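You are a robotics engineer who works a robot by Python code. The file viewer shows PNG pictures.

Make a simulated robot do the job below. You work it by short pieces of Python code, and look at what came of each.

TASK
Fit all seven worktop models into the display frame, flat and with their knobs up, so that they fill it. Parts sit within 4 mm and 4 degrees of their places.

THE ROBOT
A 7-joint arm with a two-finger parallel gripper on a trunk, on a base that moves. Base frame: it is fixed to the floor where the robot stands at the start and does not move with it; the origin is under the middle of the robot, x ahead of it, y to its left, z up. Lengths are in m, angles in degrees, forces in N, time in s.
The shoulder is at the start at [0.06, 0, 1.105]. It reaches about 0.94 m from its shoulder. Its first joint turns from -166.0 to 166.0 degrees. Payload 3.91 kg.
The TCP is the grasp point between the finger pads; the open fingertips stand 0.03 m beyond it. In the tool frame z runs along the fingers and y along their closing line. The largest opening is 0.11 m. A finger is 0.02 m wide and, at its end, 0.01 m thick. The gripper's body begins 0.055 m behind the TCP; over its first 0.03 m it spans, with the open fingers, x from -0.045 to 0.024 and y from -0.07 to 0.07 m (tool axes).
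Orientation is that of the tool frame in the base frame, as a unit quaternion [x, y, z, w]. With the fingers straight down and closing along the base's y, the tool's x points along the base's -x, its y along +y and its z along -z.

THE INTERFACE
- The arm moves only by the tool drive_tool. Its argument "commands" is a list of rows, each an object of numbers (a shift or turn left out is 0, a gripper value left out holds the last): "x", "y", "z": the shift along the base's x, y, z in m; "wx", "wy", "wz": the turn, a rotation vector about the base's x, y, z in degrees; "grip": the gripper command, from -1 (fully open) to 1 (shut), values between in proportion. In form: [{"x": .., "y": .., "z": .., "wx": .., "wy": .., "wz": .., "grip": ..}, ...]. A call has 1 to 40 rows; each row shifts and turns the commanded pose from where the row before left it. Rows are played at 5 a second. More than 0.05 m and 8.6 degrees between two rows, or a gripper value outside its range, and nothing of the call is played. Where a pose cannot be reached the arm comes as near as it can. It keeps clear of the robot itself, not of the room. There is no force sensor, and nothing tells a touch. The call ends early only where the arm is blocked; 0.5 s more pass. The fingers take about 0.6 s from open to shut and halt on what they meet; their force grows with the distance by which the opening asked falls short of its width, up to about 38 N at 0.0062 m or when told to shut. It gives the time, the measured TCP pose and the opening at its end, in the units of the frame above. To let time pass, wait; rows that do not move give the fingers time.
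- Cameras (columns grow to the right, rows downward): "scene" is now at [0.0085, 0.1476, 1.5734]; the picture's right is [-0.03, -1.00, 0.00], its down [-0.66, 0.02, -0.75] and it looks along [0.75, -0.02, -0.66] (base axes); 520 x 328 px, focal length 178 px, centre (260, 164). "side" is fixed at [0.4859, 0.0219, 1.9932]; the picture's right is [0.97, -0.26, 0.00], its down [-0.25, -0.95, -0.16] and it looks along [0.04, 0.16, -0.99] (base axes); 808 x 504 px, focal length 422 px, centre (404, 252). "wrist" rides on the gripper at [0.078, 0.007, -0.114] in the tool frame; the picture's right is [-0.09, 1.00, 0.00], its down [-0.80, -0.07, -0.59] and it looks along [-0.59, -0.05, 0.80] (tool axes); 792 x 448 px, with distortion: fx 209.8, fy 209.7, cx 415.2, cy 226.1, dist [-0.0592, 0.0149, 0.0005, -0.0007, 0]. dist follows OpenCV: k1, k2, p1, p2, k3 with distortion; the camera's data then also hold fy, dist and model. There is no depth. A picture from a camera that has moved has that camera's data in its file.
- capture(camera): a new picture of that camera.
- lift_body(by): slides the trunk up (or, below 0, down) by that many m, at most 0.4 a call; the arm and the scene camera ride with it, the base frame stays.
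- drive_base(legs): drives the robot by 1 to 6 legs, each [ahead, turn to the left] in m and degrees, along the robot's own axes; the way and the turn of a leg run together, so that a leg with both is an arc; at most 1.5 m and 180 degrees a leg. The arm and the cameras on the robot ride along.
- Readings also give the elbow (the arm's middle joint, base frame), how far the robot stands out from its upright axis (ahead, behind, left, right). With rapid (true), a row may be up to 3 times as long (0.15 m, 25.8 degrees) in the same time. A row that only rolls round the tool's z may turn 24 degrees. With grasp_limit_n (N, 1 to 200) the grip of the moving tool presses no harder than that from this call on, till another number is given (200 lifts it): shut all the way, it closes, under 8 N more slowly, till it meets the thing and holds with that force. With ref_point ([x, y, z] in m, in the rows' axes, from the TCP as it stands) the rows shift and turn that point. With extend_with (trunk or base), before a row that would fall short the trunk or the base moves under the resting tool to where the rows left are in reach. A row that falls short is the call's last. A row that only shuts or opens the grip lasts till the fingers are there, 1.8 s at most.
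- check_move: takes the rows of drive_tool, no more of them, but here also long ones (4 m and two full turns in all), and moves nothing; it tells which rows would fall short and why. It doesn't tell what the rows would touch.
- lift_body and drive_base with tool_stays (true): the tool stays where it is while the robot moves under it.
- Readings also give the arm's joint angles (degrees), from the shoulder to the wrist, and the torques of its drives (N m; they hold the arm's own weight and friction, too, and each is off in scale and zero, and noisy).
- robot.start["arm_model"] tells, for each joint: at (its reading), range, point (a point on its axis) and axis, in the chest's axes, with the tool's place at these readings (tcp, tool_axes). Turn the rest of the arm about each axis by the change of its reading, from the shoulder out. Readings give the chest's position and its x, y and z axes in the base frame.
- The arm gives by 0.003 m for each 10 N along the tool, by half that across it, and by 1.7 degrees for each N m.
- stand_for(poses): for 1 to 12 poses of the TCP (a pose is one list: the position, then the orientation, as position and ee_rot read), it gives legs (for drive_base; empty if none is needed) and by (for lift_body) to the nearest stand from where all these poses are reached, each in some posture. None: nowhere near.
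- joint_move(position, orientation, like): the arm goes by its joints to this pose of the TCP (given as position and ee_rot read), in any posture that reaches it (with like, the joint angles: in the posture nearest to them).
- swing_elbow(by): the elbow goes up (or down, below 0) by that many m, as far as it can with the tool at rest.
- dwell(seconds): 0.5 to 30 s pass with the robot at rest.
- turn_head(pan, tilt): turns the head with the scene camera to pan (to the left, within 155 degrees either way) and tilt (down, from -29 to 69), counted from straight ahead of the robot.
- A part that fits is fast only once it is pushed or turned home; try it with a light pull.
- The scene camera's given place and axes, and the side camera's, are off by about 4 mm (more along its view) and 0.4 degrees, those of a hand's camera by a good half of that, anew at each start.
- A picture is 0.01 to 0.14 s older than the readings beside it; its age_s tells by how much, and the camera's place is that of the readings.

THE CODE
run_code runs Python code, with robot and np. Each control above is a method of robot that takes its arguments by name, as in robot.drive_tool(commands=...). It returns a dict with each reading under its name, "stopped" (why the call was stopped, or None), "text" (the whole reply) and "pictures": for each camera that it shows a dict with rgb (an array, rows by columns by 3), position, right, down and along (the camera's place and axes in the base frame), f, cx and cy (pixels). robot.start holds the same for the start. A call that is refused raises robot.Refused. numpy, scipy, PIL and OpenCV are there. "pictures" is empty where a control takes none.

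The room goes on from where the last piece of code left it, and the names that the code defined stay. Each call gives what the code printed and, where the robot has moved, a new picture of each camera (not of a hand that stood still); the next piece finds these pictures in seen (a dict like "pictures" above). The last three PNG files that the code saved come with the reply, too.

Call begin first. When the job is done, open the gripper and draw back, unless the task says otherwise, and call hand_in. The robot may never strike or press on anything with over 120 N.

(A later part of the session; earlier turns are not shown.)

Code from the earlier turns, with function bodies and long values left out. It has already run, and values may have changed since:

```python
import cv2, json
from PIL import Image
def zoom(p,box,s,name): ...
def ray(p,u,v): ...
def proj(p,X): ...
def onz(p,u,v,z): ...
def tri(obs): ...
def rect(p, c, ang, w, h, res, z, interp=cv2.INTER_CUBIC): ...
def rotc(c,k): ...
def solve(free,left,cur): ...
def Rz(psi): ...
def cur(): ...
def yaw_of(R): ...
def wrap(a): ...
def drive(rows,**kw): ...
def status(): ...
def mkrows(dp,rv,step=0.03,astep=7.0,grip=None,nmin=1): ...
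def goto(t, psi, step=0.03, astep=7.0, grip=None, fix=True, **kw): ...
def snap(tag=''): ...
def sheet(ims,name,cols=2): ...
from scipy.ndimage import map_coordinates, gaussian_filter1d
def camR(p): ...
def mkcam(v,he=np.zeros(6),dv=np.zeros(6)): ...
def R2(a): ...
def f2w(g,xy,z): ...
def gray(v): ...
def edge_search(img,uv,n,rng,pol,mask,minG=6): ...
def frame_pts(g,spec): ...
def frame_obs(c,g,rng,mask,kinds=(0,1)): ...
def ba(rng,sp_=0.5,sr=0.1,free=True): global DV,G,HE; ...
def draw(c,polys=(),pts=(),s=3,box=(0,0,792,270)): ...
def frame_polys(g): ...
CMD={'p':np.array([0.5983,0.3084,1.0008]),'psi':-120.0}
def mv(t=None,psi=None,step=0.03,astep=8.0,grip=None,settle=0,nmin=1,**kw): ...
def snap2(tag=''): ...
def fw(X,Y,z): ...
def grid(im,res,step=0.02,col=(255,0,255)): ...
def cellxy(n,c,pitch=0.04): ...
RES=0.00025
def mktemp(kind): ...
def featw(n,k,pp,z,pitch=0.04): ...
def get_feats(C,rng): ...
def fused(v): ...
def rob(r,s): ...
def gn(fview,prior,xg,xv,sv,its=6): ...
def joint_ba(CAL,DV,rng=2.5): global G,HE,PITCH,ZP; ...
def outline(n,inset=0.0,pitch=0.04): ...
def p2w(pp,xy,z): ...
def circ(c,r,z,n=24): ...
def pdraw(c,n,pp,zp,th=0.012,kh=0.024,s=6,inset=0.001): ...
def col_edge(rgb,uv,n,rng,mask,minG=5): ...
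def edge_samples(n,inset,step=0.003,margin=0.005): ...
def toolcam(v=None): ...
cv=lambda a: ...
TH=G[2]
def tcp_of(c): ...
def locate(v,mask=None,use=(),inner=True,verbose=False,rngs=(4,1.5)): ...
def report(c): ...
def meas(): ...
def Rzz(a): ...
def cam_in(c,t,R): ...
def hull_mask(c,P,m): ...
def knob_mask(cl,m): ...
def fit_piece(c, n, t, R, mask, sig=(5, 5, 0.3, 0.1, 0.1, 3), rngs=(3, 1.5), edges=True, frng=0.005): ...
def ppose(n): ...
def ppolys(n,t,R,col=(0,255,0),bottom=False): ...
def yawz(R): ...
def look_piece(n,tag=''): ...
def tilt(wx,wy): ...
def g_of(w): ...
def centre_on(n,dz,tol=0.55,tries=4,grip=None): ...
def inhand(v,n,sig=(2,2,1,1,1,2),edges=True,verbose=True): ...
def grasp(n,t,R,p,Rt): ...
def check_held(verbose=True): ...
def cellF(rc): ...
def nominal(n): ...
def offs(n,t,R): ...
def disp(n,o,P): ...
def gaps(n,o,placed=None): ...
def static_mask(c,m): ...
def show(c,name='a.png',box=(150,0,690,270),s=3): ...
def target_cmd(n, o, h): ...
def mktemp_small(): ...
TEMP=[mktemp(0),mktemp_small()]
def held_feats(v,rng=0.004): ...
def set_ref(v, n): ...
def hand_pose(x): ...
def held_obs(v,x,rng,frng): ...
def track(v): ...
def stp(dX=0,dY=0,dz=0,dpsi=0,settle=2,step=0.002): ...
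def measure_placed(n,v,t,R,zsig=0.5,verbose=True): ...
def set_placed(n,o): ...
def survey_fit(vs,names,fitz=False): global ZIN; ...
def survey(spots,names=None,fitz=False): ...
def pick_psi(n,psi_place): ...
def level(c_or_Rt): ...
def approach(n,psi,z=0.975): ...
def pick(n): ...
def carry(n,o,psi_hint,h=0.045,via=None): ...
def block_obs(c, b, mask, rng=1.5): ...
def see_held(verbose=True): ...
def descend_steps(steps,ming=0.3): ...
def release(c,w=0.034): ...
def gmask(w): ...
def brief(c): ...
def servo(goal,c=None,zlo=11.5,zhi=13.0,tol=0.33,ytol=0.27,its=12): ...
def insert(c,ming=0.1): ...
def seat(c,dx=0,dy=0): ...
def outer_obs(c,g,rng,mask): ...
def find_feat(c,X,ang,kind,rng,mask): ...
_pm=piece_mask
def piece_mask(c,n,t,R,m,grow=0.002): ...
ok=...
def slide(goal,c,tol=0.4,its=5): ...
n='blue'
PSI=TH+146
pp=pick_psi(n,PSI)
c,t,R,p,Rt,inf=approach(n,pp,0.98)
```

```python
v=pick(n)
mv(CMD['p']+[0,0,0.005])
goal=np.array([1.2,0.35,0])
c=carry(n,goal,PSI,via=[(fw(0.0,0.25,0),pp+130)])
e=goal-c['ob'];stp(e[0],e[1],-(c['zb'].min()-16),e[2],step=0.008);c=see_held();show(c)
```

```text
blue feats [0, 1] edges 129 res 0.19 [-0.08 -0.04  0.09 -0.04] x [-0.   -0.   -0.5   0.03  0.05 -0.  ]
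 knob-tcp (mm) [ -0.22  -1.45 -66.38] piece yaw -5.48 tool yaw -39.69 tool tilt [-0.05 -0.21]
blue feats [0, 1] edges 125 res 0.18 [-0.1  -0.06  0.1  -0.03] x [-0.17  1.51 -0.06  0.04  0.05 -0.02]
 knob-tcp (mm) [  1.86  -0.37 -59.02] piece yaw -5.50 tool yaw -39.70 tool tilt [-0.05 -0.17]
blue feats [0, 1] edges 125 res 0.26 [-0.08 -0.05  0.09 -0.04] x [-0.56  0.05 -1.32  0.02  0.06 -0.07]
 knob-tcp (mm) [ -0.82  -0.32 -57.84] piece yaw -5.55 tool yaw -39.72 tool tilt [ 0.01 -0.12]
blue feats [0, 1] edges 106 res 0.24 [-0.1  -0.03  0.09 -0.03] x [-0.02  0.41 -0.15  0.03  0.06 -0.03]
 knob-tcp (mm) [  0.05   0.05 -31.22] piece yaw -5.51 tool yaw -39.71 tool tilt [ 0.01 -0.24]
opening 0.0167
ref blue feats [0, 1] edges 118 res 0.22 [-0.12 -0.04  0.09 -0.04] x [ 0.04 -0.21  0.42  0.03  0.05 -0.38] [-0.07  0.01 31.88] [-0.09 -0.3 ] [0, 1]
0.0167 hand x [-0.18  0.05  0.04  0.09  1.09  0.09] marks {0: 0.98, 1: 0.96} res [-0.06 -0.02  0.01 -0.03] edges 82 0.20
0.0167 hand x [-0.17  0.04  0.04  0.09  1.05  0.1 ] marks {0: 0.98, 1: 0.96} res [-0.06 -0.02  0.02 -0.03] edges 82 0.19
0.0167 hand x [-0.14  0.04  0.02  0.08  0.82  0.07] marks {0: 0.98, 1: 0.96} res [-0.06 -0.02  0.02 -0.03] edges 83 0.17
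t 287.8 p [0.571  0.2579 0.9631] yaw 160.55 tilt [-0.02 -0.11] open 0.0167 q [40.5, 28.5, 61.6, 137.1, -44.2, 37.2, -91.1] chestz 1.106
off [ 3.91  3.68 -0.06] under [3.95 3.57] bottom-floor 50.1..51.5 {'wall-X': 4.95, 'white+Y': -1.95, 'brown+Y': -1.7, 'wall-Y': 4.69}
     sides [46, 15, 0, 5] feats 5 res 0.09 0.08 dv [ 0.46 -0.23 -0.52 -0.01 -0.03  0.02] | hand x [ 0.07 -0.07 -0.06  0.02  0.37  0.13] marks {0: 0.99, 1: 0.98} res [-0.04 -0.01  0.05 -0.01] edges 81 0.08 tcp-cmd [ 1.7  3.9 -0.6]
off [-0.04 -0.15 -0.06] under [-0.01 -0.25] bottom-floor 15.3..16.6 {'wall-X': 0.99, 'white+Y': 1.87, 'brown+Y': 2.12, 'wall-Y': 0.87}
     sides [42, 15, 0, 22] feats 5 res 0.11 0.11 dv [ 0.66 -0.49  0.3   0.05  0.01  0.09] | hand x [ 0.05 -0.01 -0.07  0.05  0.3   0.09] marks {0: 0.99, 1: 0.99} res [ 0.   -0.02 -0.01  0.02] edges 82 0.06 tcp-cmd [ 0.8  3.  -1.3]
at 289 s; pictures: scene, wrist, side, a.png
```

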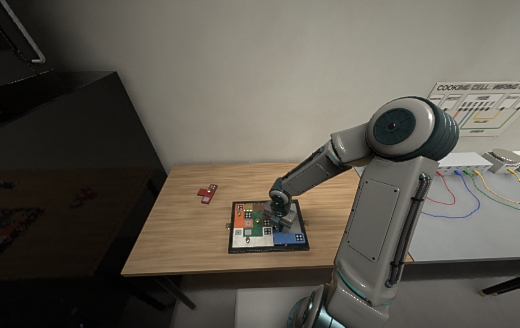

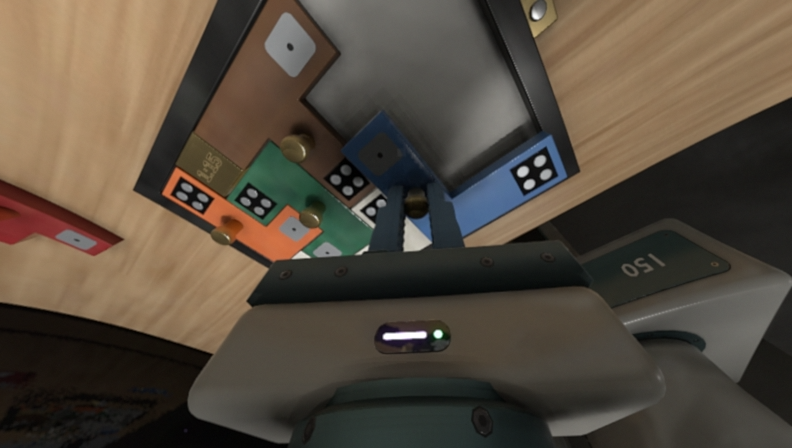

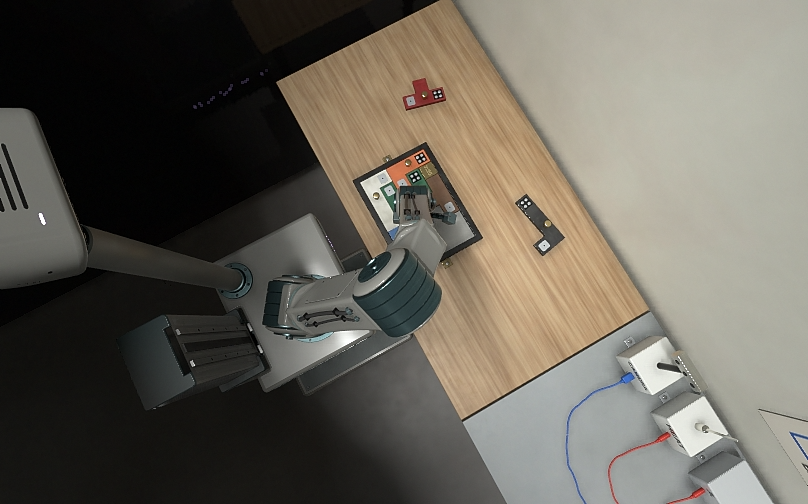

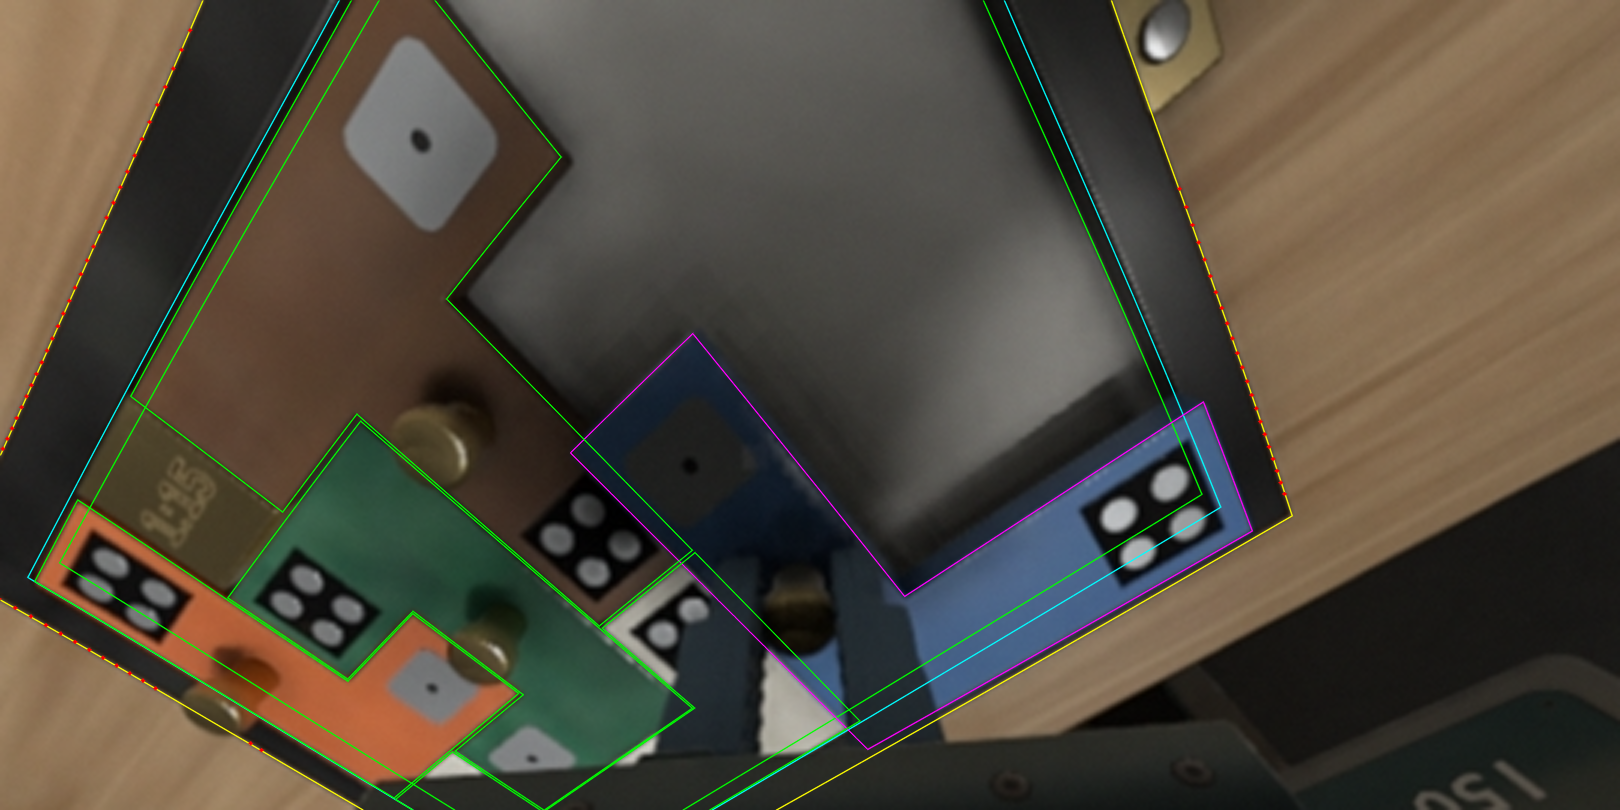

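```python
c,ok=servo(goal,c,tol=0.5)
if ok: c,ok=insert(c)
print(ok,gaps(n,c['ob']))
if ok: c=slide([-0.8,0.9],c);c=seat(c);print(gaps(n,c['o']),c['o'])
show(c)
```

```text
under [-0.01 -0.25 -0.06] z 15.3..16.6 min gap wall-Y 0.87 hand [ 0.05 -0.01 -0.07  0.05  0.3   0.09] sides [42, 15, 0, 22] feats 5 res 0.11 0.11
  under [ 1.1   0.79 -0.  ] z 13.6..14.7 min gap white+Y 0.88 hand [ 0.09 -0.06 -0.12 -0.01  0.06  0.06] sides [42, 14, 0, 22] feats 5 res 0.08 0.10
  under [0.44 0.9  0.01] z 12.7..13.8 min gap white+Y 0.79 hand [ 0.08 -0.03 -0.04 -0.02  0.03  0.07] sides [42, 15, 0, 22] feats 5 res 0.06 0.07
  under [ 1.49  0.07 -0.03] z 13.0..14.2 min gap wall-Y 1.18 hand [ 0.07 -0.03 -0.06  0.    0.09  0.07] sides [43, 15, 5, 22] feats 5 res 0.09 0.11
  under [ 1.7   0.22 -0.04] z 11.9..13.0 min gap wall-Y 1.33 hand [ 0.08 -0.04 -0.07  0.    0.11  0.08] sides [43, 15, 24, 22] feats 5 res 0.10 0.11
  under [ 1.92  0.27 -0.02] z 9.7..10.8 min gap wall-Y 1.38 hand [ 0.07 -0.05 -0.08  0.01  0.13  0.07] sides [42, 15, 23, 22] feats 4 res 0.09 0.16
  under [ 1.35 -0.79 -0.03] z 8.1..9.2 min gap wall-Y 0.32 hand [ 0.05 -0.04 -0.07  0.01  0.16  0.06] sides [42, 15, 22, 22] feats 4 res 0.09 0.13
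  under [ 1.69 -0.05 -0.04] z 4.8..5.9 min gap wall-Y 1.07 hand [ 0.05 -0.03 -0.04  0.01  0.18  0.07] sides [42, 14, 21, 22] feats 4 res 0.11 0.16
  under [ 2.27 -0.76 -0.08] z 1.7..3.3 min gap wall-Y 0.37 hand [ 0.02  0.01 -0.06  0.15  0.61  0.15] sides [42, 15, 20, 22] feats 4 res 0.11 0.15
True {'wall-X': 3.23, 'white+Y': 2.35, 'brown+Y': 2.65, 'wall-Y': 0.37}
  under [-0.19  1.3   0.03] z 1.0..2.9 min gap white+Y 0.41 hand [ 0.17 -0.09 -0.08 -0.11 -0.52 -0.02] sides [41, 14, 21, 22] feats 4 res 0.10 0.08
  under [-0.56  0.15 -0.03] z 2.0..2.8 min gap wall-X 0.5 hand [ 0.11 -0.04 -0.16  0.1   0.13  0.1 ] sides [41, 15, 21, 22] feats 4 res 0.09 0.13
  under [-0.15  1.32 -0.01] z 2.3..3.5 min gap white+Y 0.35 hand [ 0.05 -0.05 -0.04  0.01  0.26  0.07] sides [41, 14, 21, 22] feats 4 res 0.08 0.11
  under [-0.68  1.44  0.08] z 2.4..3.6 min gap brown+Y 0.28 hand [ 0.07 -0.06 -0.07  0.03  0.25  0.06] sides [41, 15, 22, 22] feats 4 res 0.11 0.16
  under [-0.71  0.92  0.08] z 2.6..3.7 min gap wall-X 0.36 hand [ 0.04 -0.06 -0.04  0.04  0.29  0.05] sides [41, 15, 22, 22] feats 4 res 0.10 0.13
  under [-0.69  0.11  0.11] z 0.1..1.2 min gap wall-X 0.37 hand [ 0.08 -0.06 -0.02 -0.01  0.16  0.03] sides [41, 15, 20, 22] feats 4 res 0.10 0.09
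  under [-0.56  0.04  0.05] z -0.4..0.9 min gap wall-X 0.52 hand [ 0.02 -0.05  0.04  0.06  0.43  0.09] sides [41, 14, 20, 22] feats 4 res 0.11 0.08
{'wall-X': 0.5, 'white+Y': 1.58, 'brown+Y': 1.6, 'wall-Y': 1.2} [-0.58274419  0.15537053  0.05374773]
at 301 s; pictures: scene, wrist, side, a.png
```

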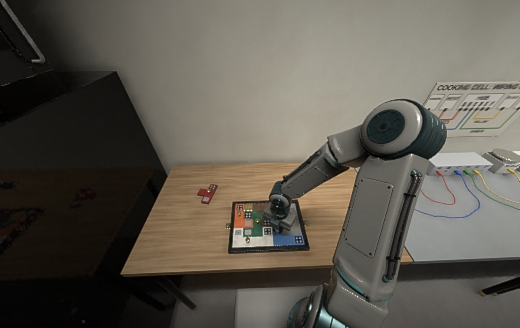

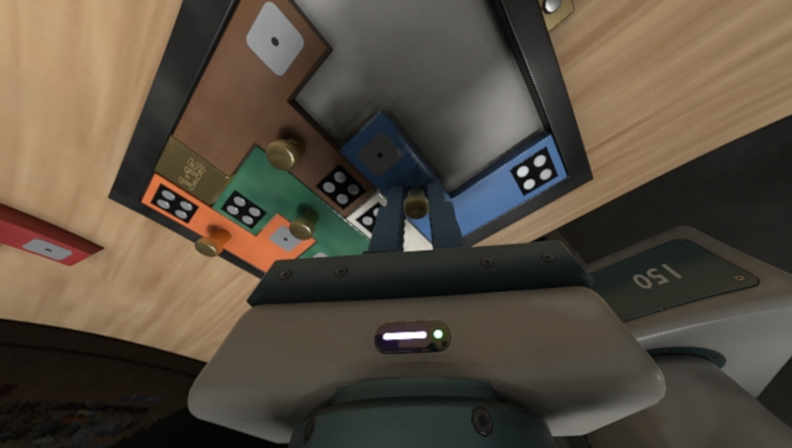

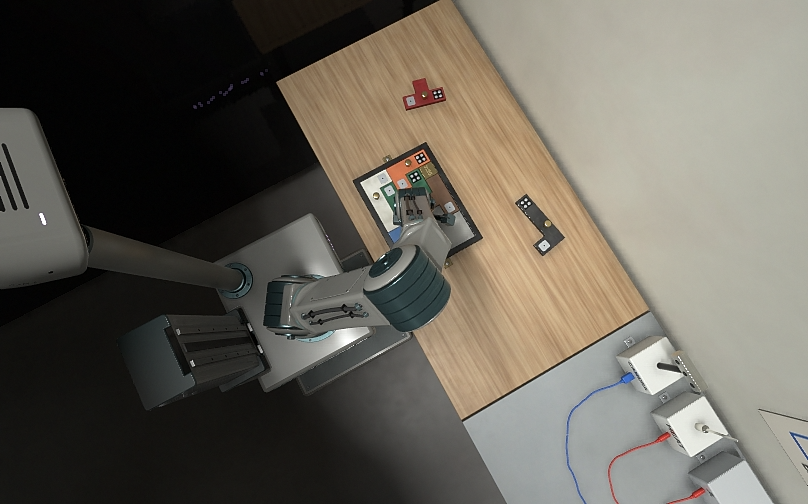

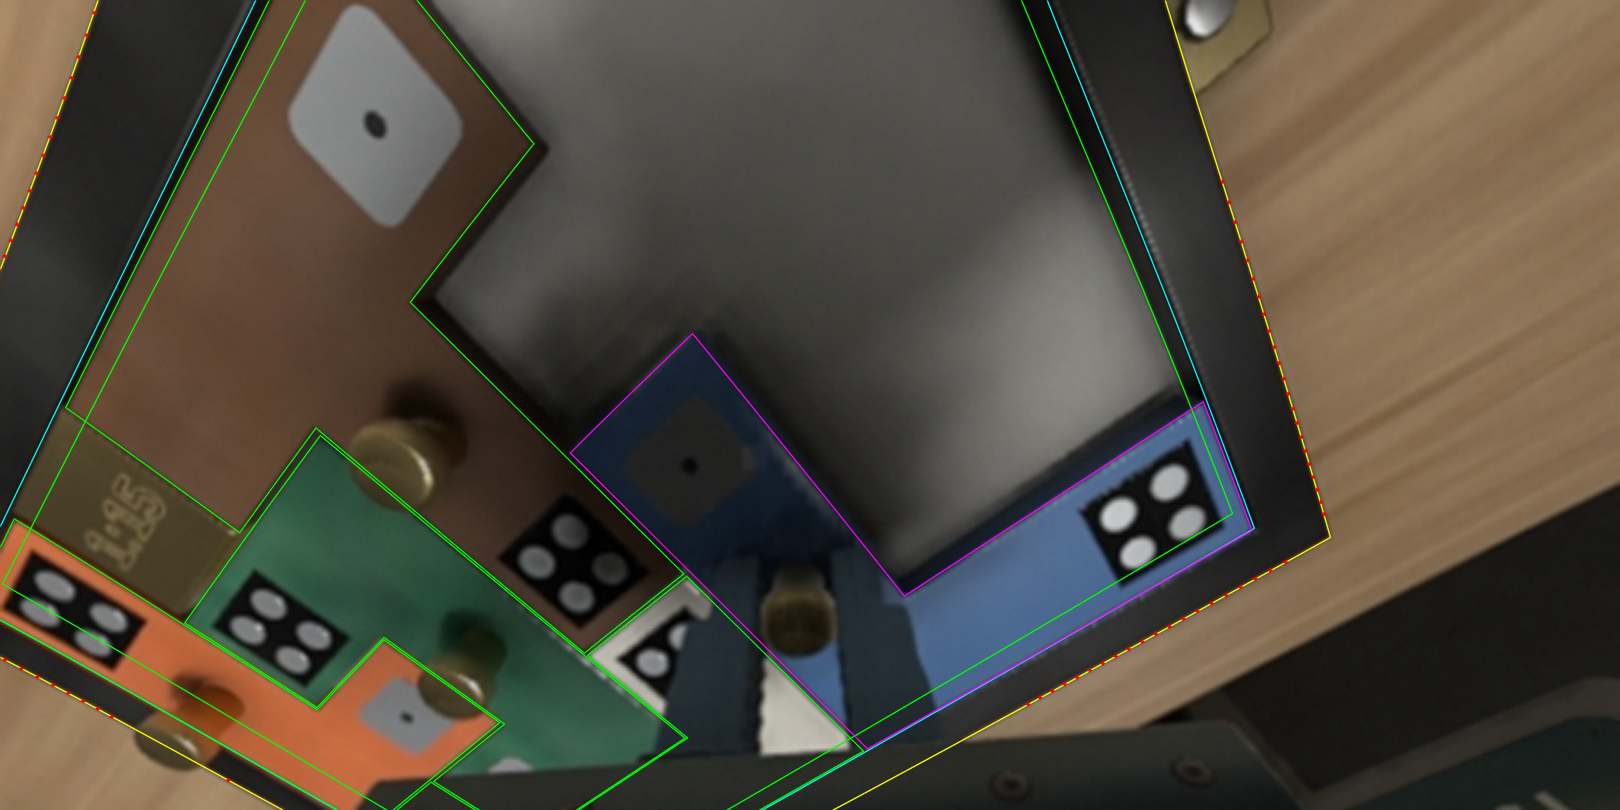

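```python
stp(-0.4,0.9,0);c=see_held(False);brief(c)
if c['o'][1]<0.6: stp(0,0.6,0);c=see_held(False);brief(c)
release(c)
Cs=survey([(0.0,-0.04,0.99,104),(0.0,-0.05,1.0,59),(0.0,-0.04,1.0,14),(0.01,-0.05,0.99,-76)]);status()
show(Cs[2])
```

```text
under [-0.52  0.35  0.03] z -0.7..0.8 min gap wall-X 0.57 hand [ 0.01 -0.02  0.    0.15  0.45  0.11] sides [41, 15, 20, 22] feats 4 res 0.11 0.11
  under [-0.51  0.39  0.08] z -0.9..0.8 min gap wall-X 0.56 hand [ 0.01 -0.01  0.06  0.14  0.45  0.12] sides [40, 15, 20, 22] feats 4 res 0.10 0.10
opening 0.0337
z 879.98 marks [4, 6, 10, 3] res [0.11 0.06 0.05 0.07] [0.1  0.11 0.21 0.08]
  white [-0.52  0.77 -0.03] sd [0.11 0.13 0.07] {'wall-X': 0.52, 'wall+Y': 0.32, 'blue-Y': 1.23, 'green+X': 0.56, 'orange+X': 0.83, 'green-Y': 1.05, 'brown+X': 1.29, 'green+Y': 0.88}
  orange [-0.6   0.69  0.14] sd [0.15 0.13 0.12] {'wall+Y': 0.27, 'green-Y': 0.86, 'white-X': 0.83, 'green+X': 0.56, 'green-X': 1.39, 'wall+X': 1.65, 'block-Y': 1.74}
  green [-0.87  0.71  0.07] sd [0.14 0.12 0.13] {'brown+X': 1.65, 'brown-Y': 0.88, 'orange+X': 1.39, 'white-X': 0.56, 'white+Y': 1.05, 'block+X': 1.9, 'orange-X': 0.56, 'orange+Y': 0.86, 'white-Y': 0.88}
  brown [-0.24  0.69 -0.12] sd [0.08 0.1  0.08] {'wall+X': 1.22, 'white-X': 1.29, 'green+Y': 0.88, 'blue-Y': 1.25, 'green-X': 1.65, 'block+Y': 0.35}
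  blue [-0.46  0.51 -0.03] sd [0.08 0.08 0.06] {'wall-X': 0.59, 'white+Y': 1.23, 'brown+Y': 1.25, 'wall-Y': 1.62}
t 314.7 p [0.6196 0.2584 0.9899] yaw -75.87 tilt [-0.23 -0.11] open 0.0337 q [-0.6, 16.8, 10.0, 128.2, -5.0, 35.5, 103.9] chestz 1.1058
at 315 s; pictures: scene, wrist, side, a.png
```

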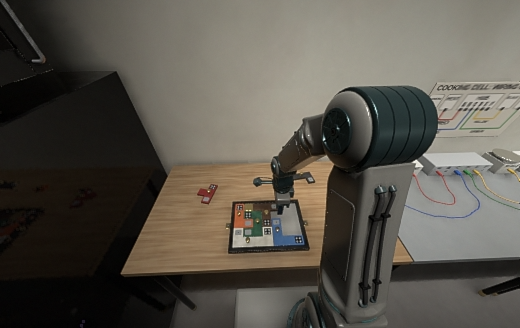

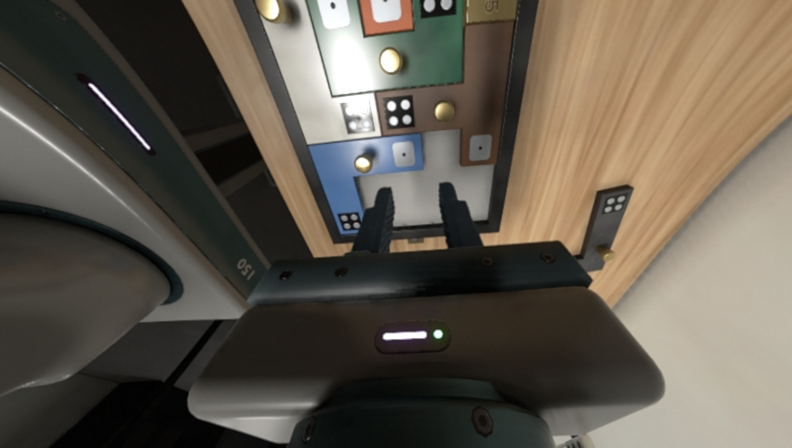

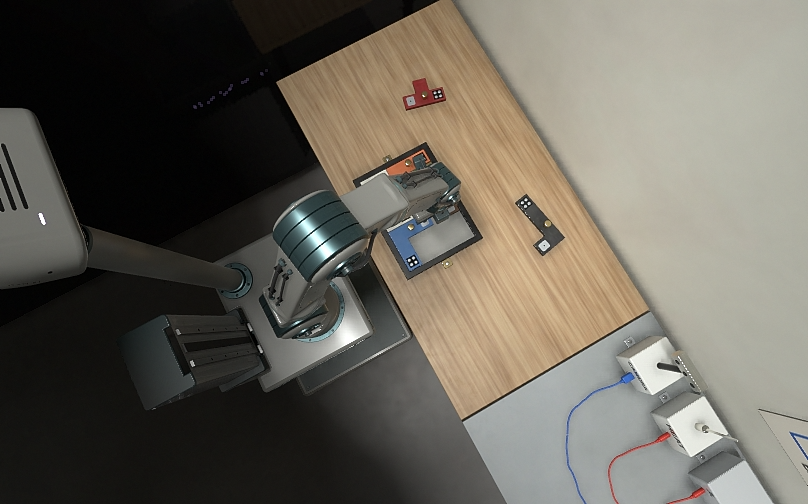

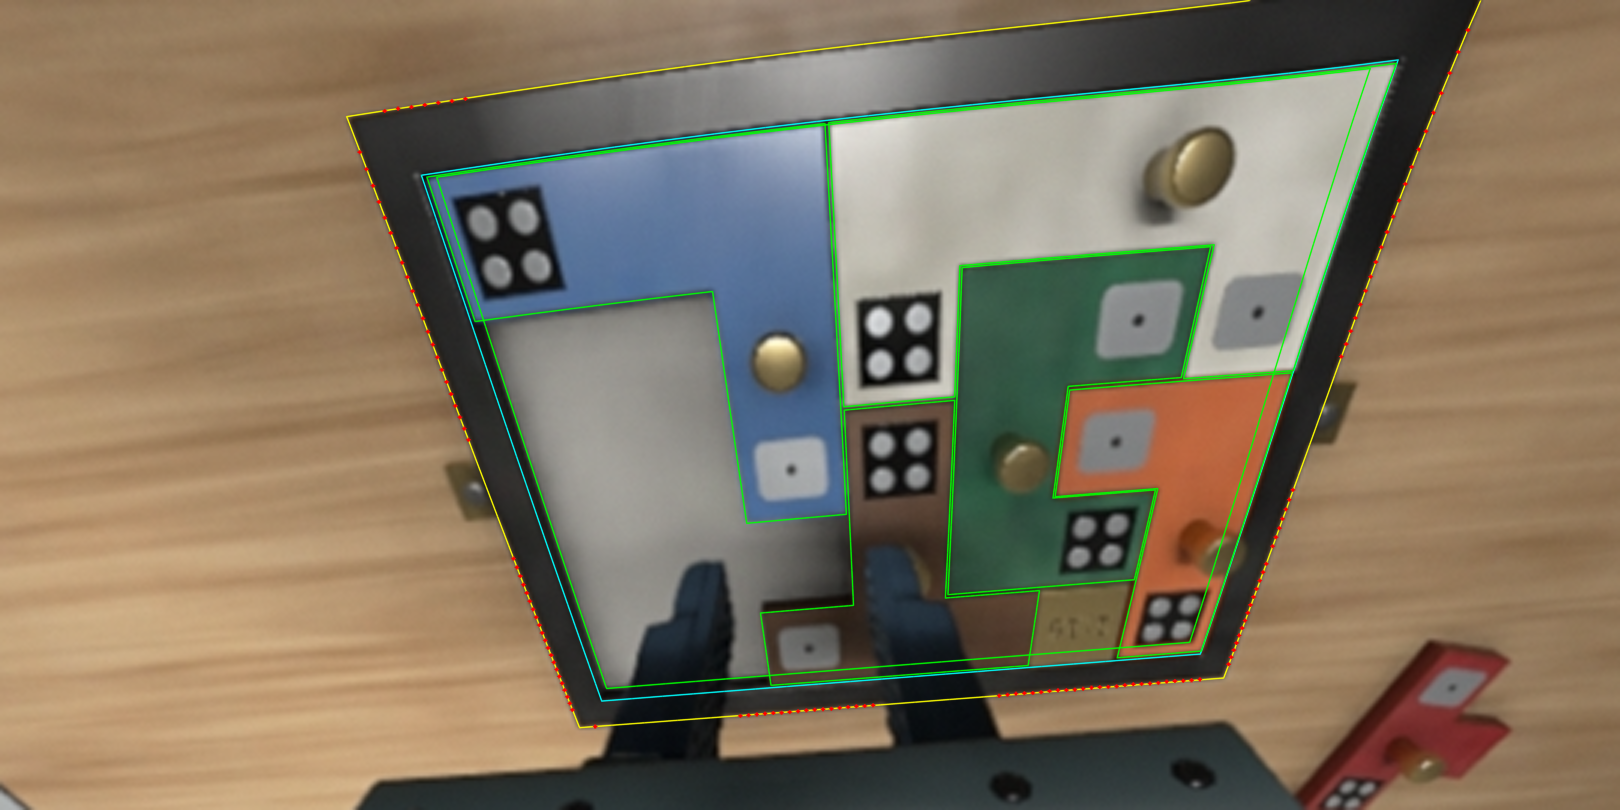

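```python
n='red';PSI=TH-90;pp=pick_psi(n,PSI);print(pp)
c,t,R,p,Rt,inf=approach(n,pp,0.985)
Image.fromarray(draw(c,ppolys(n,t,R),[(inf['uv'],(255,0,0))],4,(230,30,630,270))).save('a.png')
```

```text
-89.87418262432858
red feats [1] edges 95 res 0.26 [-0.01  0.06] x [ 0.82  0.67 -1.    0.02 -0.02  0.28]
 knob-tcp (mm) [  1.38  -2.22 -67.28] piece yaw 0.40 tool yaw -90.00 tool tilt [-0.26 -0.37]
t 318.7 p [0.7011 0.6171 0.9388] yaw -90.00 tilt [-0.24 -0.41] open 0.0358 q [-32.6, 57.3, 7.3, 61.8, -7.1, 61.7, 143.6] chestz 1.1056
at 319 s; pictures: scene, wrist, side, a.png
```

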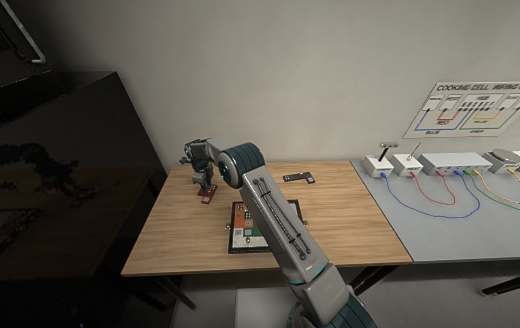

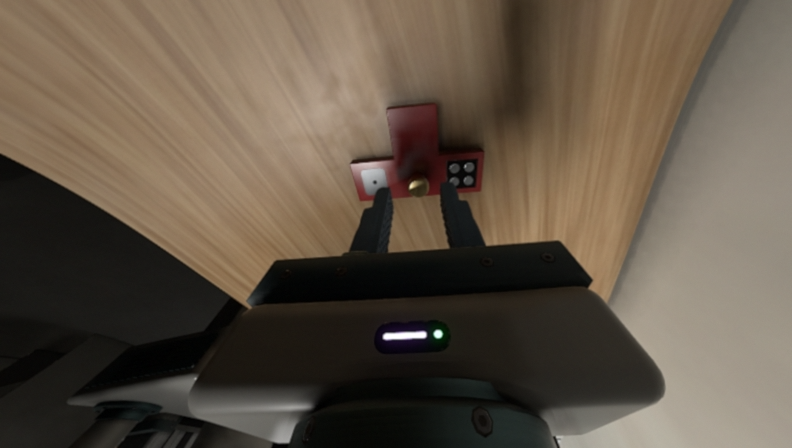

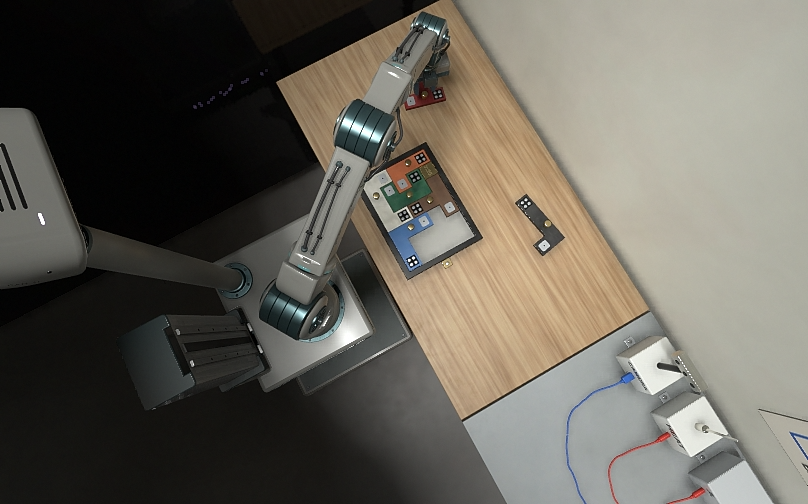

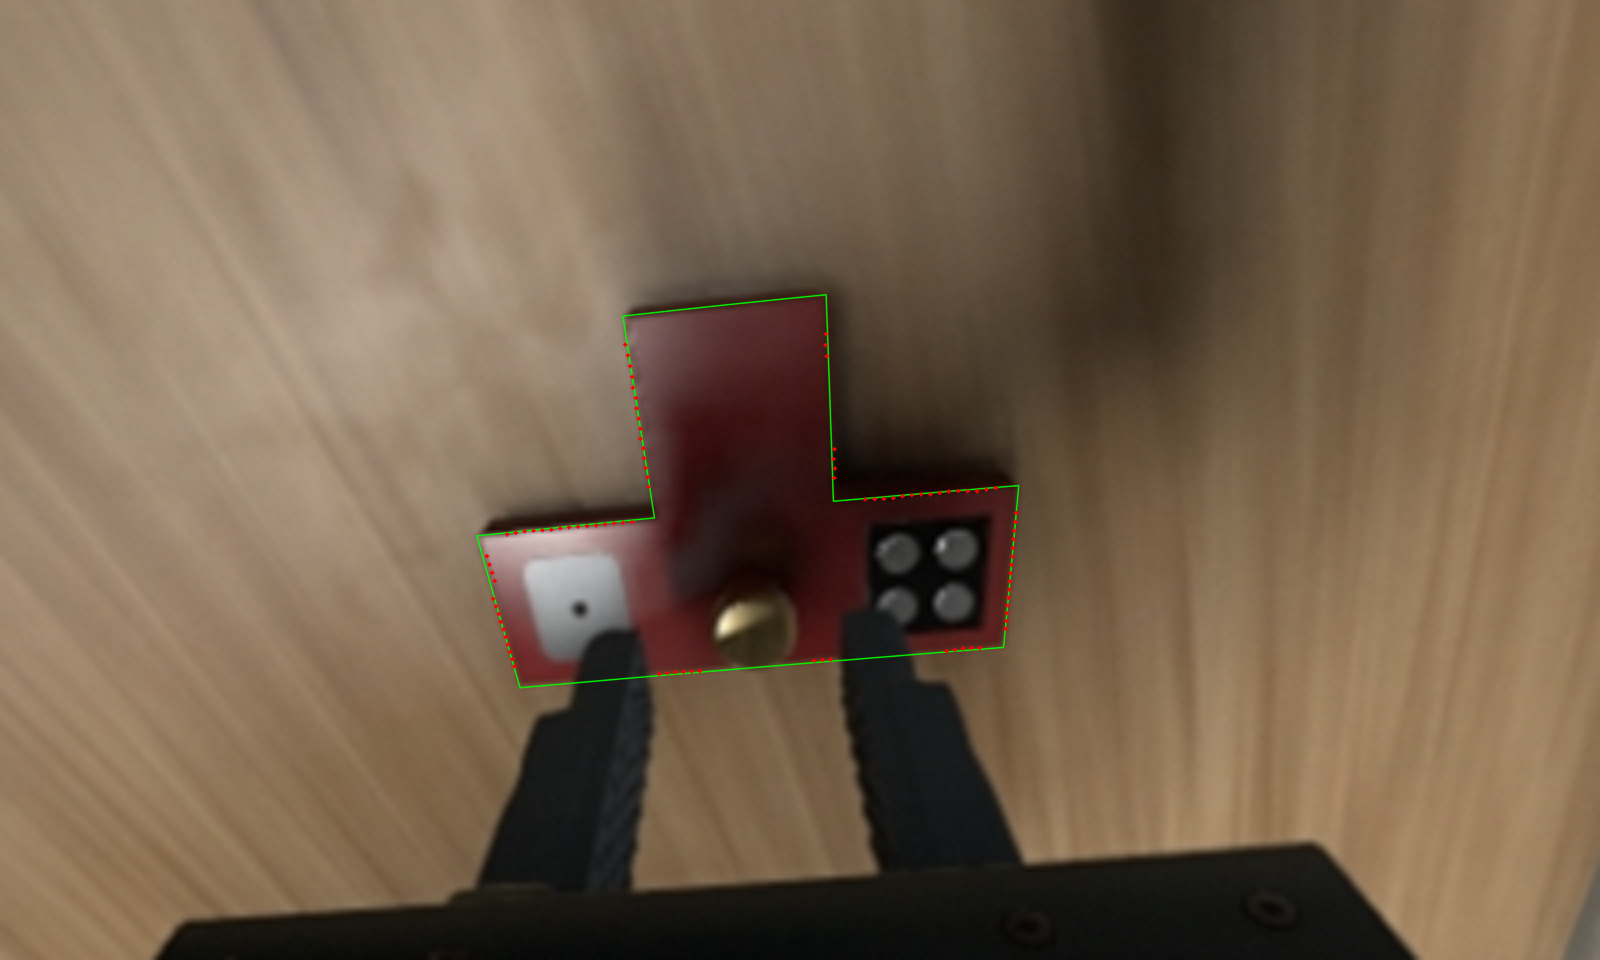

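```python
drive([{'grip':g_of(0.028)}]*2)
v=pick(n)
mv(CMD['p']+[0,0,0.003])
goal=np.array([-0.4,-0.8,0])
c=carry(n,goal,PSI,via=[(fw(0.19,0.05,0),PSI),(fw(0.17,-0.08,0),PSI)])
e=goal-c['ob'];stp(e[0],e[1],-(c['zb'].min()-16),e[2],step=0.008);c=see_held();show(c)
```

```text
red feats [0, 1] edges 100 res 0.25 [0.09 0.08 0.   0.02] x [-0.12  0.1  -1.24  0.01  0.    0.24]
 knob-tcp (mm) [  1.11  -2.36 -67.22] piece yaw 0.64 tool yaw -89.99 tool tilt [-0.26 -0.38]
red feats [1] edges 94 res 0.24 [0.02 0.03] x [-0.79 -0.65 -0.45  0.02 -0.01  0.09]
 knob-tcp (mm) [ -0.58   0.44 -58.23] piece yaw 0.50 tool yaw -89.95 tool tilt [-0.27 -0.38]
red feats [1] edges 97 res 0.22 [0.03 0.03] x [-0.78 -0.65 -0.44  0.02 -0.01  0.07]
 knob-tcp (mm) [ -0.57   0.44 -58.22] piece yaw 0.48 tool yaw -89.95 tool tilt [-0.27 -0.38]
red feats [] edges 96 res 0.15 [] x [-0.73 -1.03 -0.23  0.01  0.02 -0.01]
 knob-tcp (mm) [ -0.12  -1.46 -31.35] piece yaw 0.40 tool yaw -89.98 tool tilt [-0.29 -0.36]
red feats [1] edges 96 res 0.19 [0.06 0.01] x [ 0.05 -0.88 -0.42  0.02  0.01 -0.2 ]
 knob-tcp (mm) [ -0.48  -0.53 -30.96] piece yaw 0.21 tool yaw -90.03 tool tilt [-0.18 -0.4 ]
opening 0.0168
ref red feats [0, 1] edges 102 res 0.22 [ 0.06  0.09  0.07 -0.03] x [ 0.25  0.   -0.63  0.01  0.02  0.25] [-0.31 -0.13 31.16] [-0.4  -0.08] [0, 1]
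0.0168 hand x [-0.07  0.07 -0.11  0.08  0.32  0.09] marks {0: 0.89, 1: 0.97} res [ 0.13  0.14  0.03 -0.05] edges 76 0.14
0.0168 hand x [-0.09  0.06 -0.11  0.08  0.38  0.07] marks {0: 0.89, 1: 0.97} res [ 0.12  0.14  0.03 -0.05] edges 72 0.12
0.0168 hand x [-0.07 -0.   -0.09 -0.    0.24 -0.04] marks {0: 0.88, 1: 0.96} res [ 0.09  0.09  0.02 -0.03] edges 58 0.09
t 335.8 p [0.6553 0.2371 0.9605] yaw -76.19 tilt [ 0.13 -0.39] open 0.0168 q [4.5, 23.4, 11.0, 124.7, -8.8, 32.6, 103.0] chestz 1.1063
off [ 0.28  1.65 -0.29] under [0.31 1.66] bottom-floor 48.8..49.3 {'brown+X': 0.1, 'blue-X': 1.89, 'brown+Y': -0.04, 'blue+Y': -0.46, 'wall+X': 0.69}
     sides [29, 0, 50, 31] feats 5 res 0.08 0.07 dv [-0.42  0.33 -0.6  -0.04 -0.01 -0.07] | hand x [ 0.11  0.11 -0.58 -0.1   0.04  0.14] marks {0: 0.96, 1: 0.97} res [-0.12  0.01  0.1  -0.03] edges 66 0.26 tcp-cmd [-0.1  2.6 -1.3]
off [-0.66 -0.88  0.04] under [-0.61 -0.74] bottom-floor 15.5..16.8 {'brown+X': 1.26, 'blue-X': 0.8, 'brown+Y': 2.27, 'blue+Y': 2.24, 'wall+X': 1.7}
     sides [43, 0, 45, 0] feats 5 res 0.07 0.12 dv [-0.29  0.86  0.49  0.02 -0.02 -0.04] | hand x [ 0.01  0.07 -0.65 -0.19  0.48  0.09] marks {0: 0.97, 1: 0.97} res [-0.06 -0.01  0.1  -0.04] edges 78 0.23 tcp-cmd [-0.2  2.3 -1.6]
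at 337 s; pictures: scene, wrist, side, a.png
```

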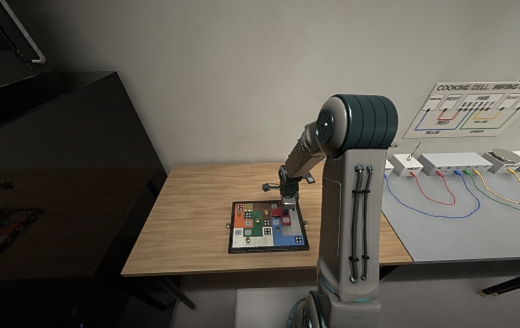

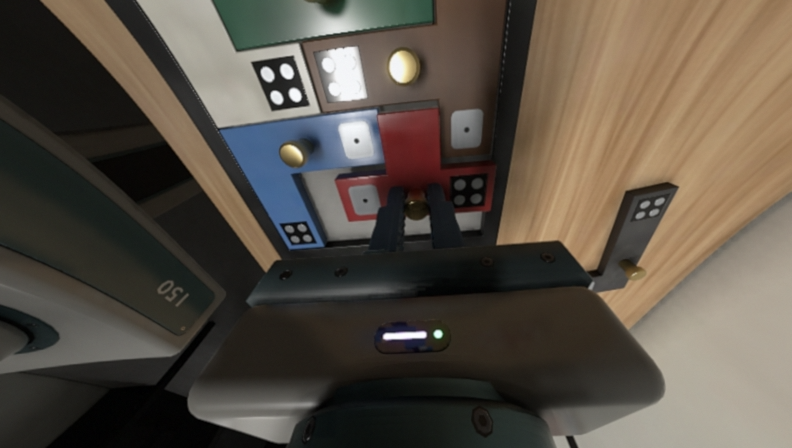

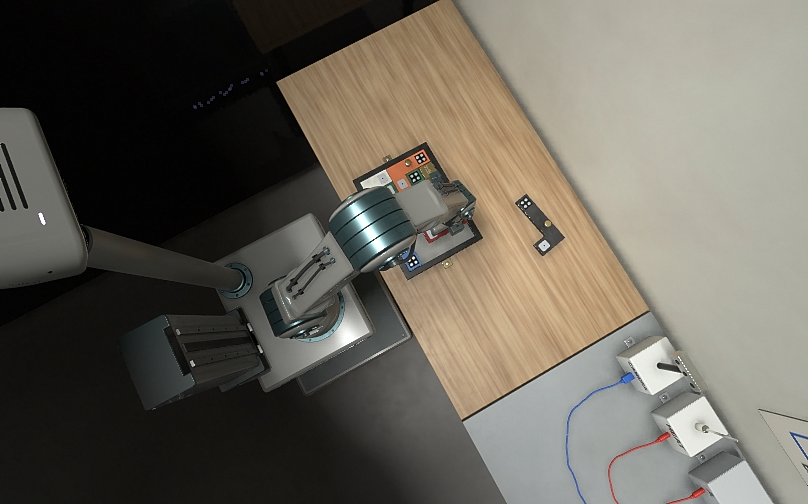

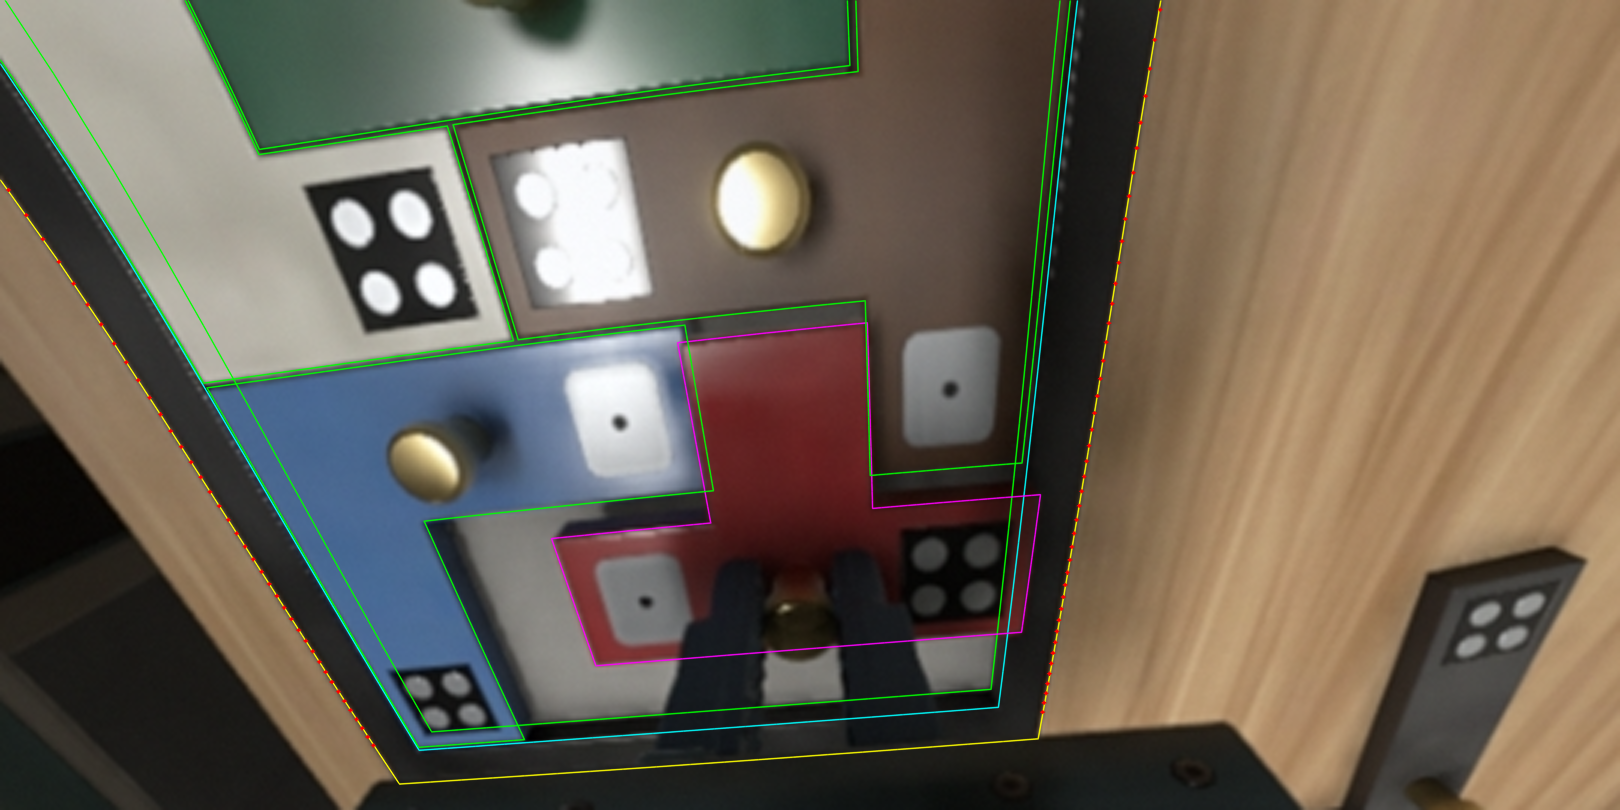

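```python
c,ok=servo([-0.4,-0.6,0],c,tol=0.4)
if ok: c,ok=insert(c)
print(ok,gaps(n,c['ob']))
if ok: c=slide([0.2,1.1],c);c=seat(c);print(gaps(n,c['o']),c['o'])
show(c)
```

```text
under [-0.61 -0.74  0.04] z 15.5..16.8 min gap blue-X 0.8 hand [ 0.01  0.07 -0.65 -0.19  0.48  0.09] sides [43, 0, 45, 0] feats 5 res 0.07 0.12
  under [-0.82 -0.04  0.06] z 12.8..14.1 min gap blue-X 0.56 hand [ 0.02  0.06 -0.63 -0.22  0.45  0.07] sides [42, 0, 45, 0] feats 5 res 0.08 0.12
  under [-0.87 -0.33  0.05] z 12.9..14.2 min gap blue-X 0.53 hand [ 0.01  0.06 -0.63 -0.21  0.46  0.07] sides [41, 0, 45, 0] feats 5 res 0.08 0.12
  under [-0.88 -0.32  0.05] z 12.9..14.2 min gap blue-X 0.53 hand [ 0.02  0.06 -0.63 -0.2   0.45  0.08] sides [41, 0, 45, 0] feats 5 res 0.08 0.12
  under [ 0.22 -0.29  0.1 ] z 12.9..14.6 min gap brown+X 0.45 hand [-0.03  0.03 -0.64 -0.26  0.63  0.03] sides [42, 0, 45, 0] feats 5 res 0.07 0.12
  under [ 0.26 -0.3   0.12] z 12.9..14.7 min gap brown+X 0.42 hand [-0.05  0.02 -0.63 -0.27  0.67  0.02] sides [42, 0, 45, 0] feats 5 res 0.07 0.12
  under [-0.61 -0.25  0.06] z 13.3..14.4 min gap blue-X 0.78 hand [ 0.05  0.04 -0.6  -0.23  0.27  0.06] sides [42, 0, 45, 0] feats 5 res 0.08 0.12
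  under [-0.43 -0.12  0.08] z 12.0..13.2 min gap blue-X 0.94 hand [ 0.03  0.04 -0.61 -0.23  0.32  0.06] sides [41, 0, 44, 0] feats 5 res 0.07 0.11
  under [-0.51 -0.14  0.07] z 12.1..13.3 min gap blue-X 0.87 hand [ 0.03  0.04 -0.64 -0.22  0.36  0.05] sides [41, 0, 44, 0] feats 5 res 0.07 0.12
  under [ 0.58 -1.14  0.17] z 12.0..14.2 min gap brown+X 0.12 hand [-0.12 -0.05 -0.72 -0.37  0.98 -0.06] sides [41, 0, 45, 0] feats 5 res 0.07 0.13
  under [-0.71 -0.99  0.08] z 12.0..13.2 min gap blue-X 0.66 hand [ 0.05  0.04 -0.64 -0.22  0.28  0.06] sides [41, 0, 45, 0] feats 5 res 0.06 0.14
  under [-0.65 -0.83  0.04] z 9.7..11.1 min gap blue-X 0.76 hand [-0.01  0.06 -0.65 -0.16  0.5   0.1 ] sides [41, 0, 44, 0] feats 5 res 0.05 0.14
  under [-1.4  -0.69  0.05] z 8.0..9.3 min gap blue-X 0.01 hand [-0.01  0.07 -0.66 -0.17  0.45  0.09] sides [40, 0, 44, 0] feats 5 res 0.07 0.15
  under [-1.34 -0.63  0.06] z 5.8..7.0 min gap blue-X 0.04 hand [-0.01  0.05 -0.63 -0.19  0.4   0.07] sides [39, 0, 42, 0] feats 5 res 0.07 0.11
  under [-1.08 -0.43  0.27] z 2.2..4.6 min gap blue-X 0.08 hand [-0.14 -0.07 -0.74 -0.45  0.93 -0.14] sides [39, 0, 42, 0] feats 5 res 0.06 0.12
True {'brown+X': 1.82, 'blue-X': 0.08, 'brown+Y': 1.71, 'blue+Y': 2.01, 'wall+X': 2.09}
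  under [-0.25  0.56  0.13] z 1.9..3.5 min gap brown+Y 0.87 hand [-0.09  0.03 -0.65 -0.24  0.61  0.01] sides [38, 0, 41, 0] feats 5 res 0.06 0.13
  under [-0.15  1.53  0.08] z 2.1..3.6 min gap brown+Y -0.05 hand [-0.08  0.06 -0.63 -0.18  0.54  0.05] sides [38, 0, 42, 0] feats 5 res 0.06 0.15
  under [0.59 1.63 0.02] z -0.4..1.2 min gap blue+Y -0.14 hand [-0.08  0.08 -0.62 -0.09  0.68  0.13] sides [38, 0, 42, 0] feats 4 res 0.06 0.13
{'brown+X': 0.09, 'blue-X': 1.99, 'brown+Y': 0.1, 'blue+Y': 0.04, 'wall+X': 0.54} [0.55524703 1.44252832 0.01644131]
at 350 s; pictures: scene, wrist, side, a.png
```

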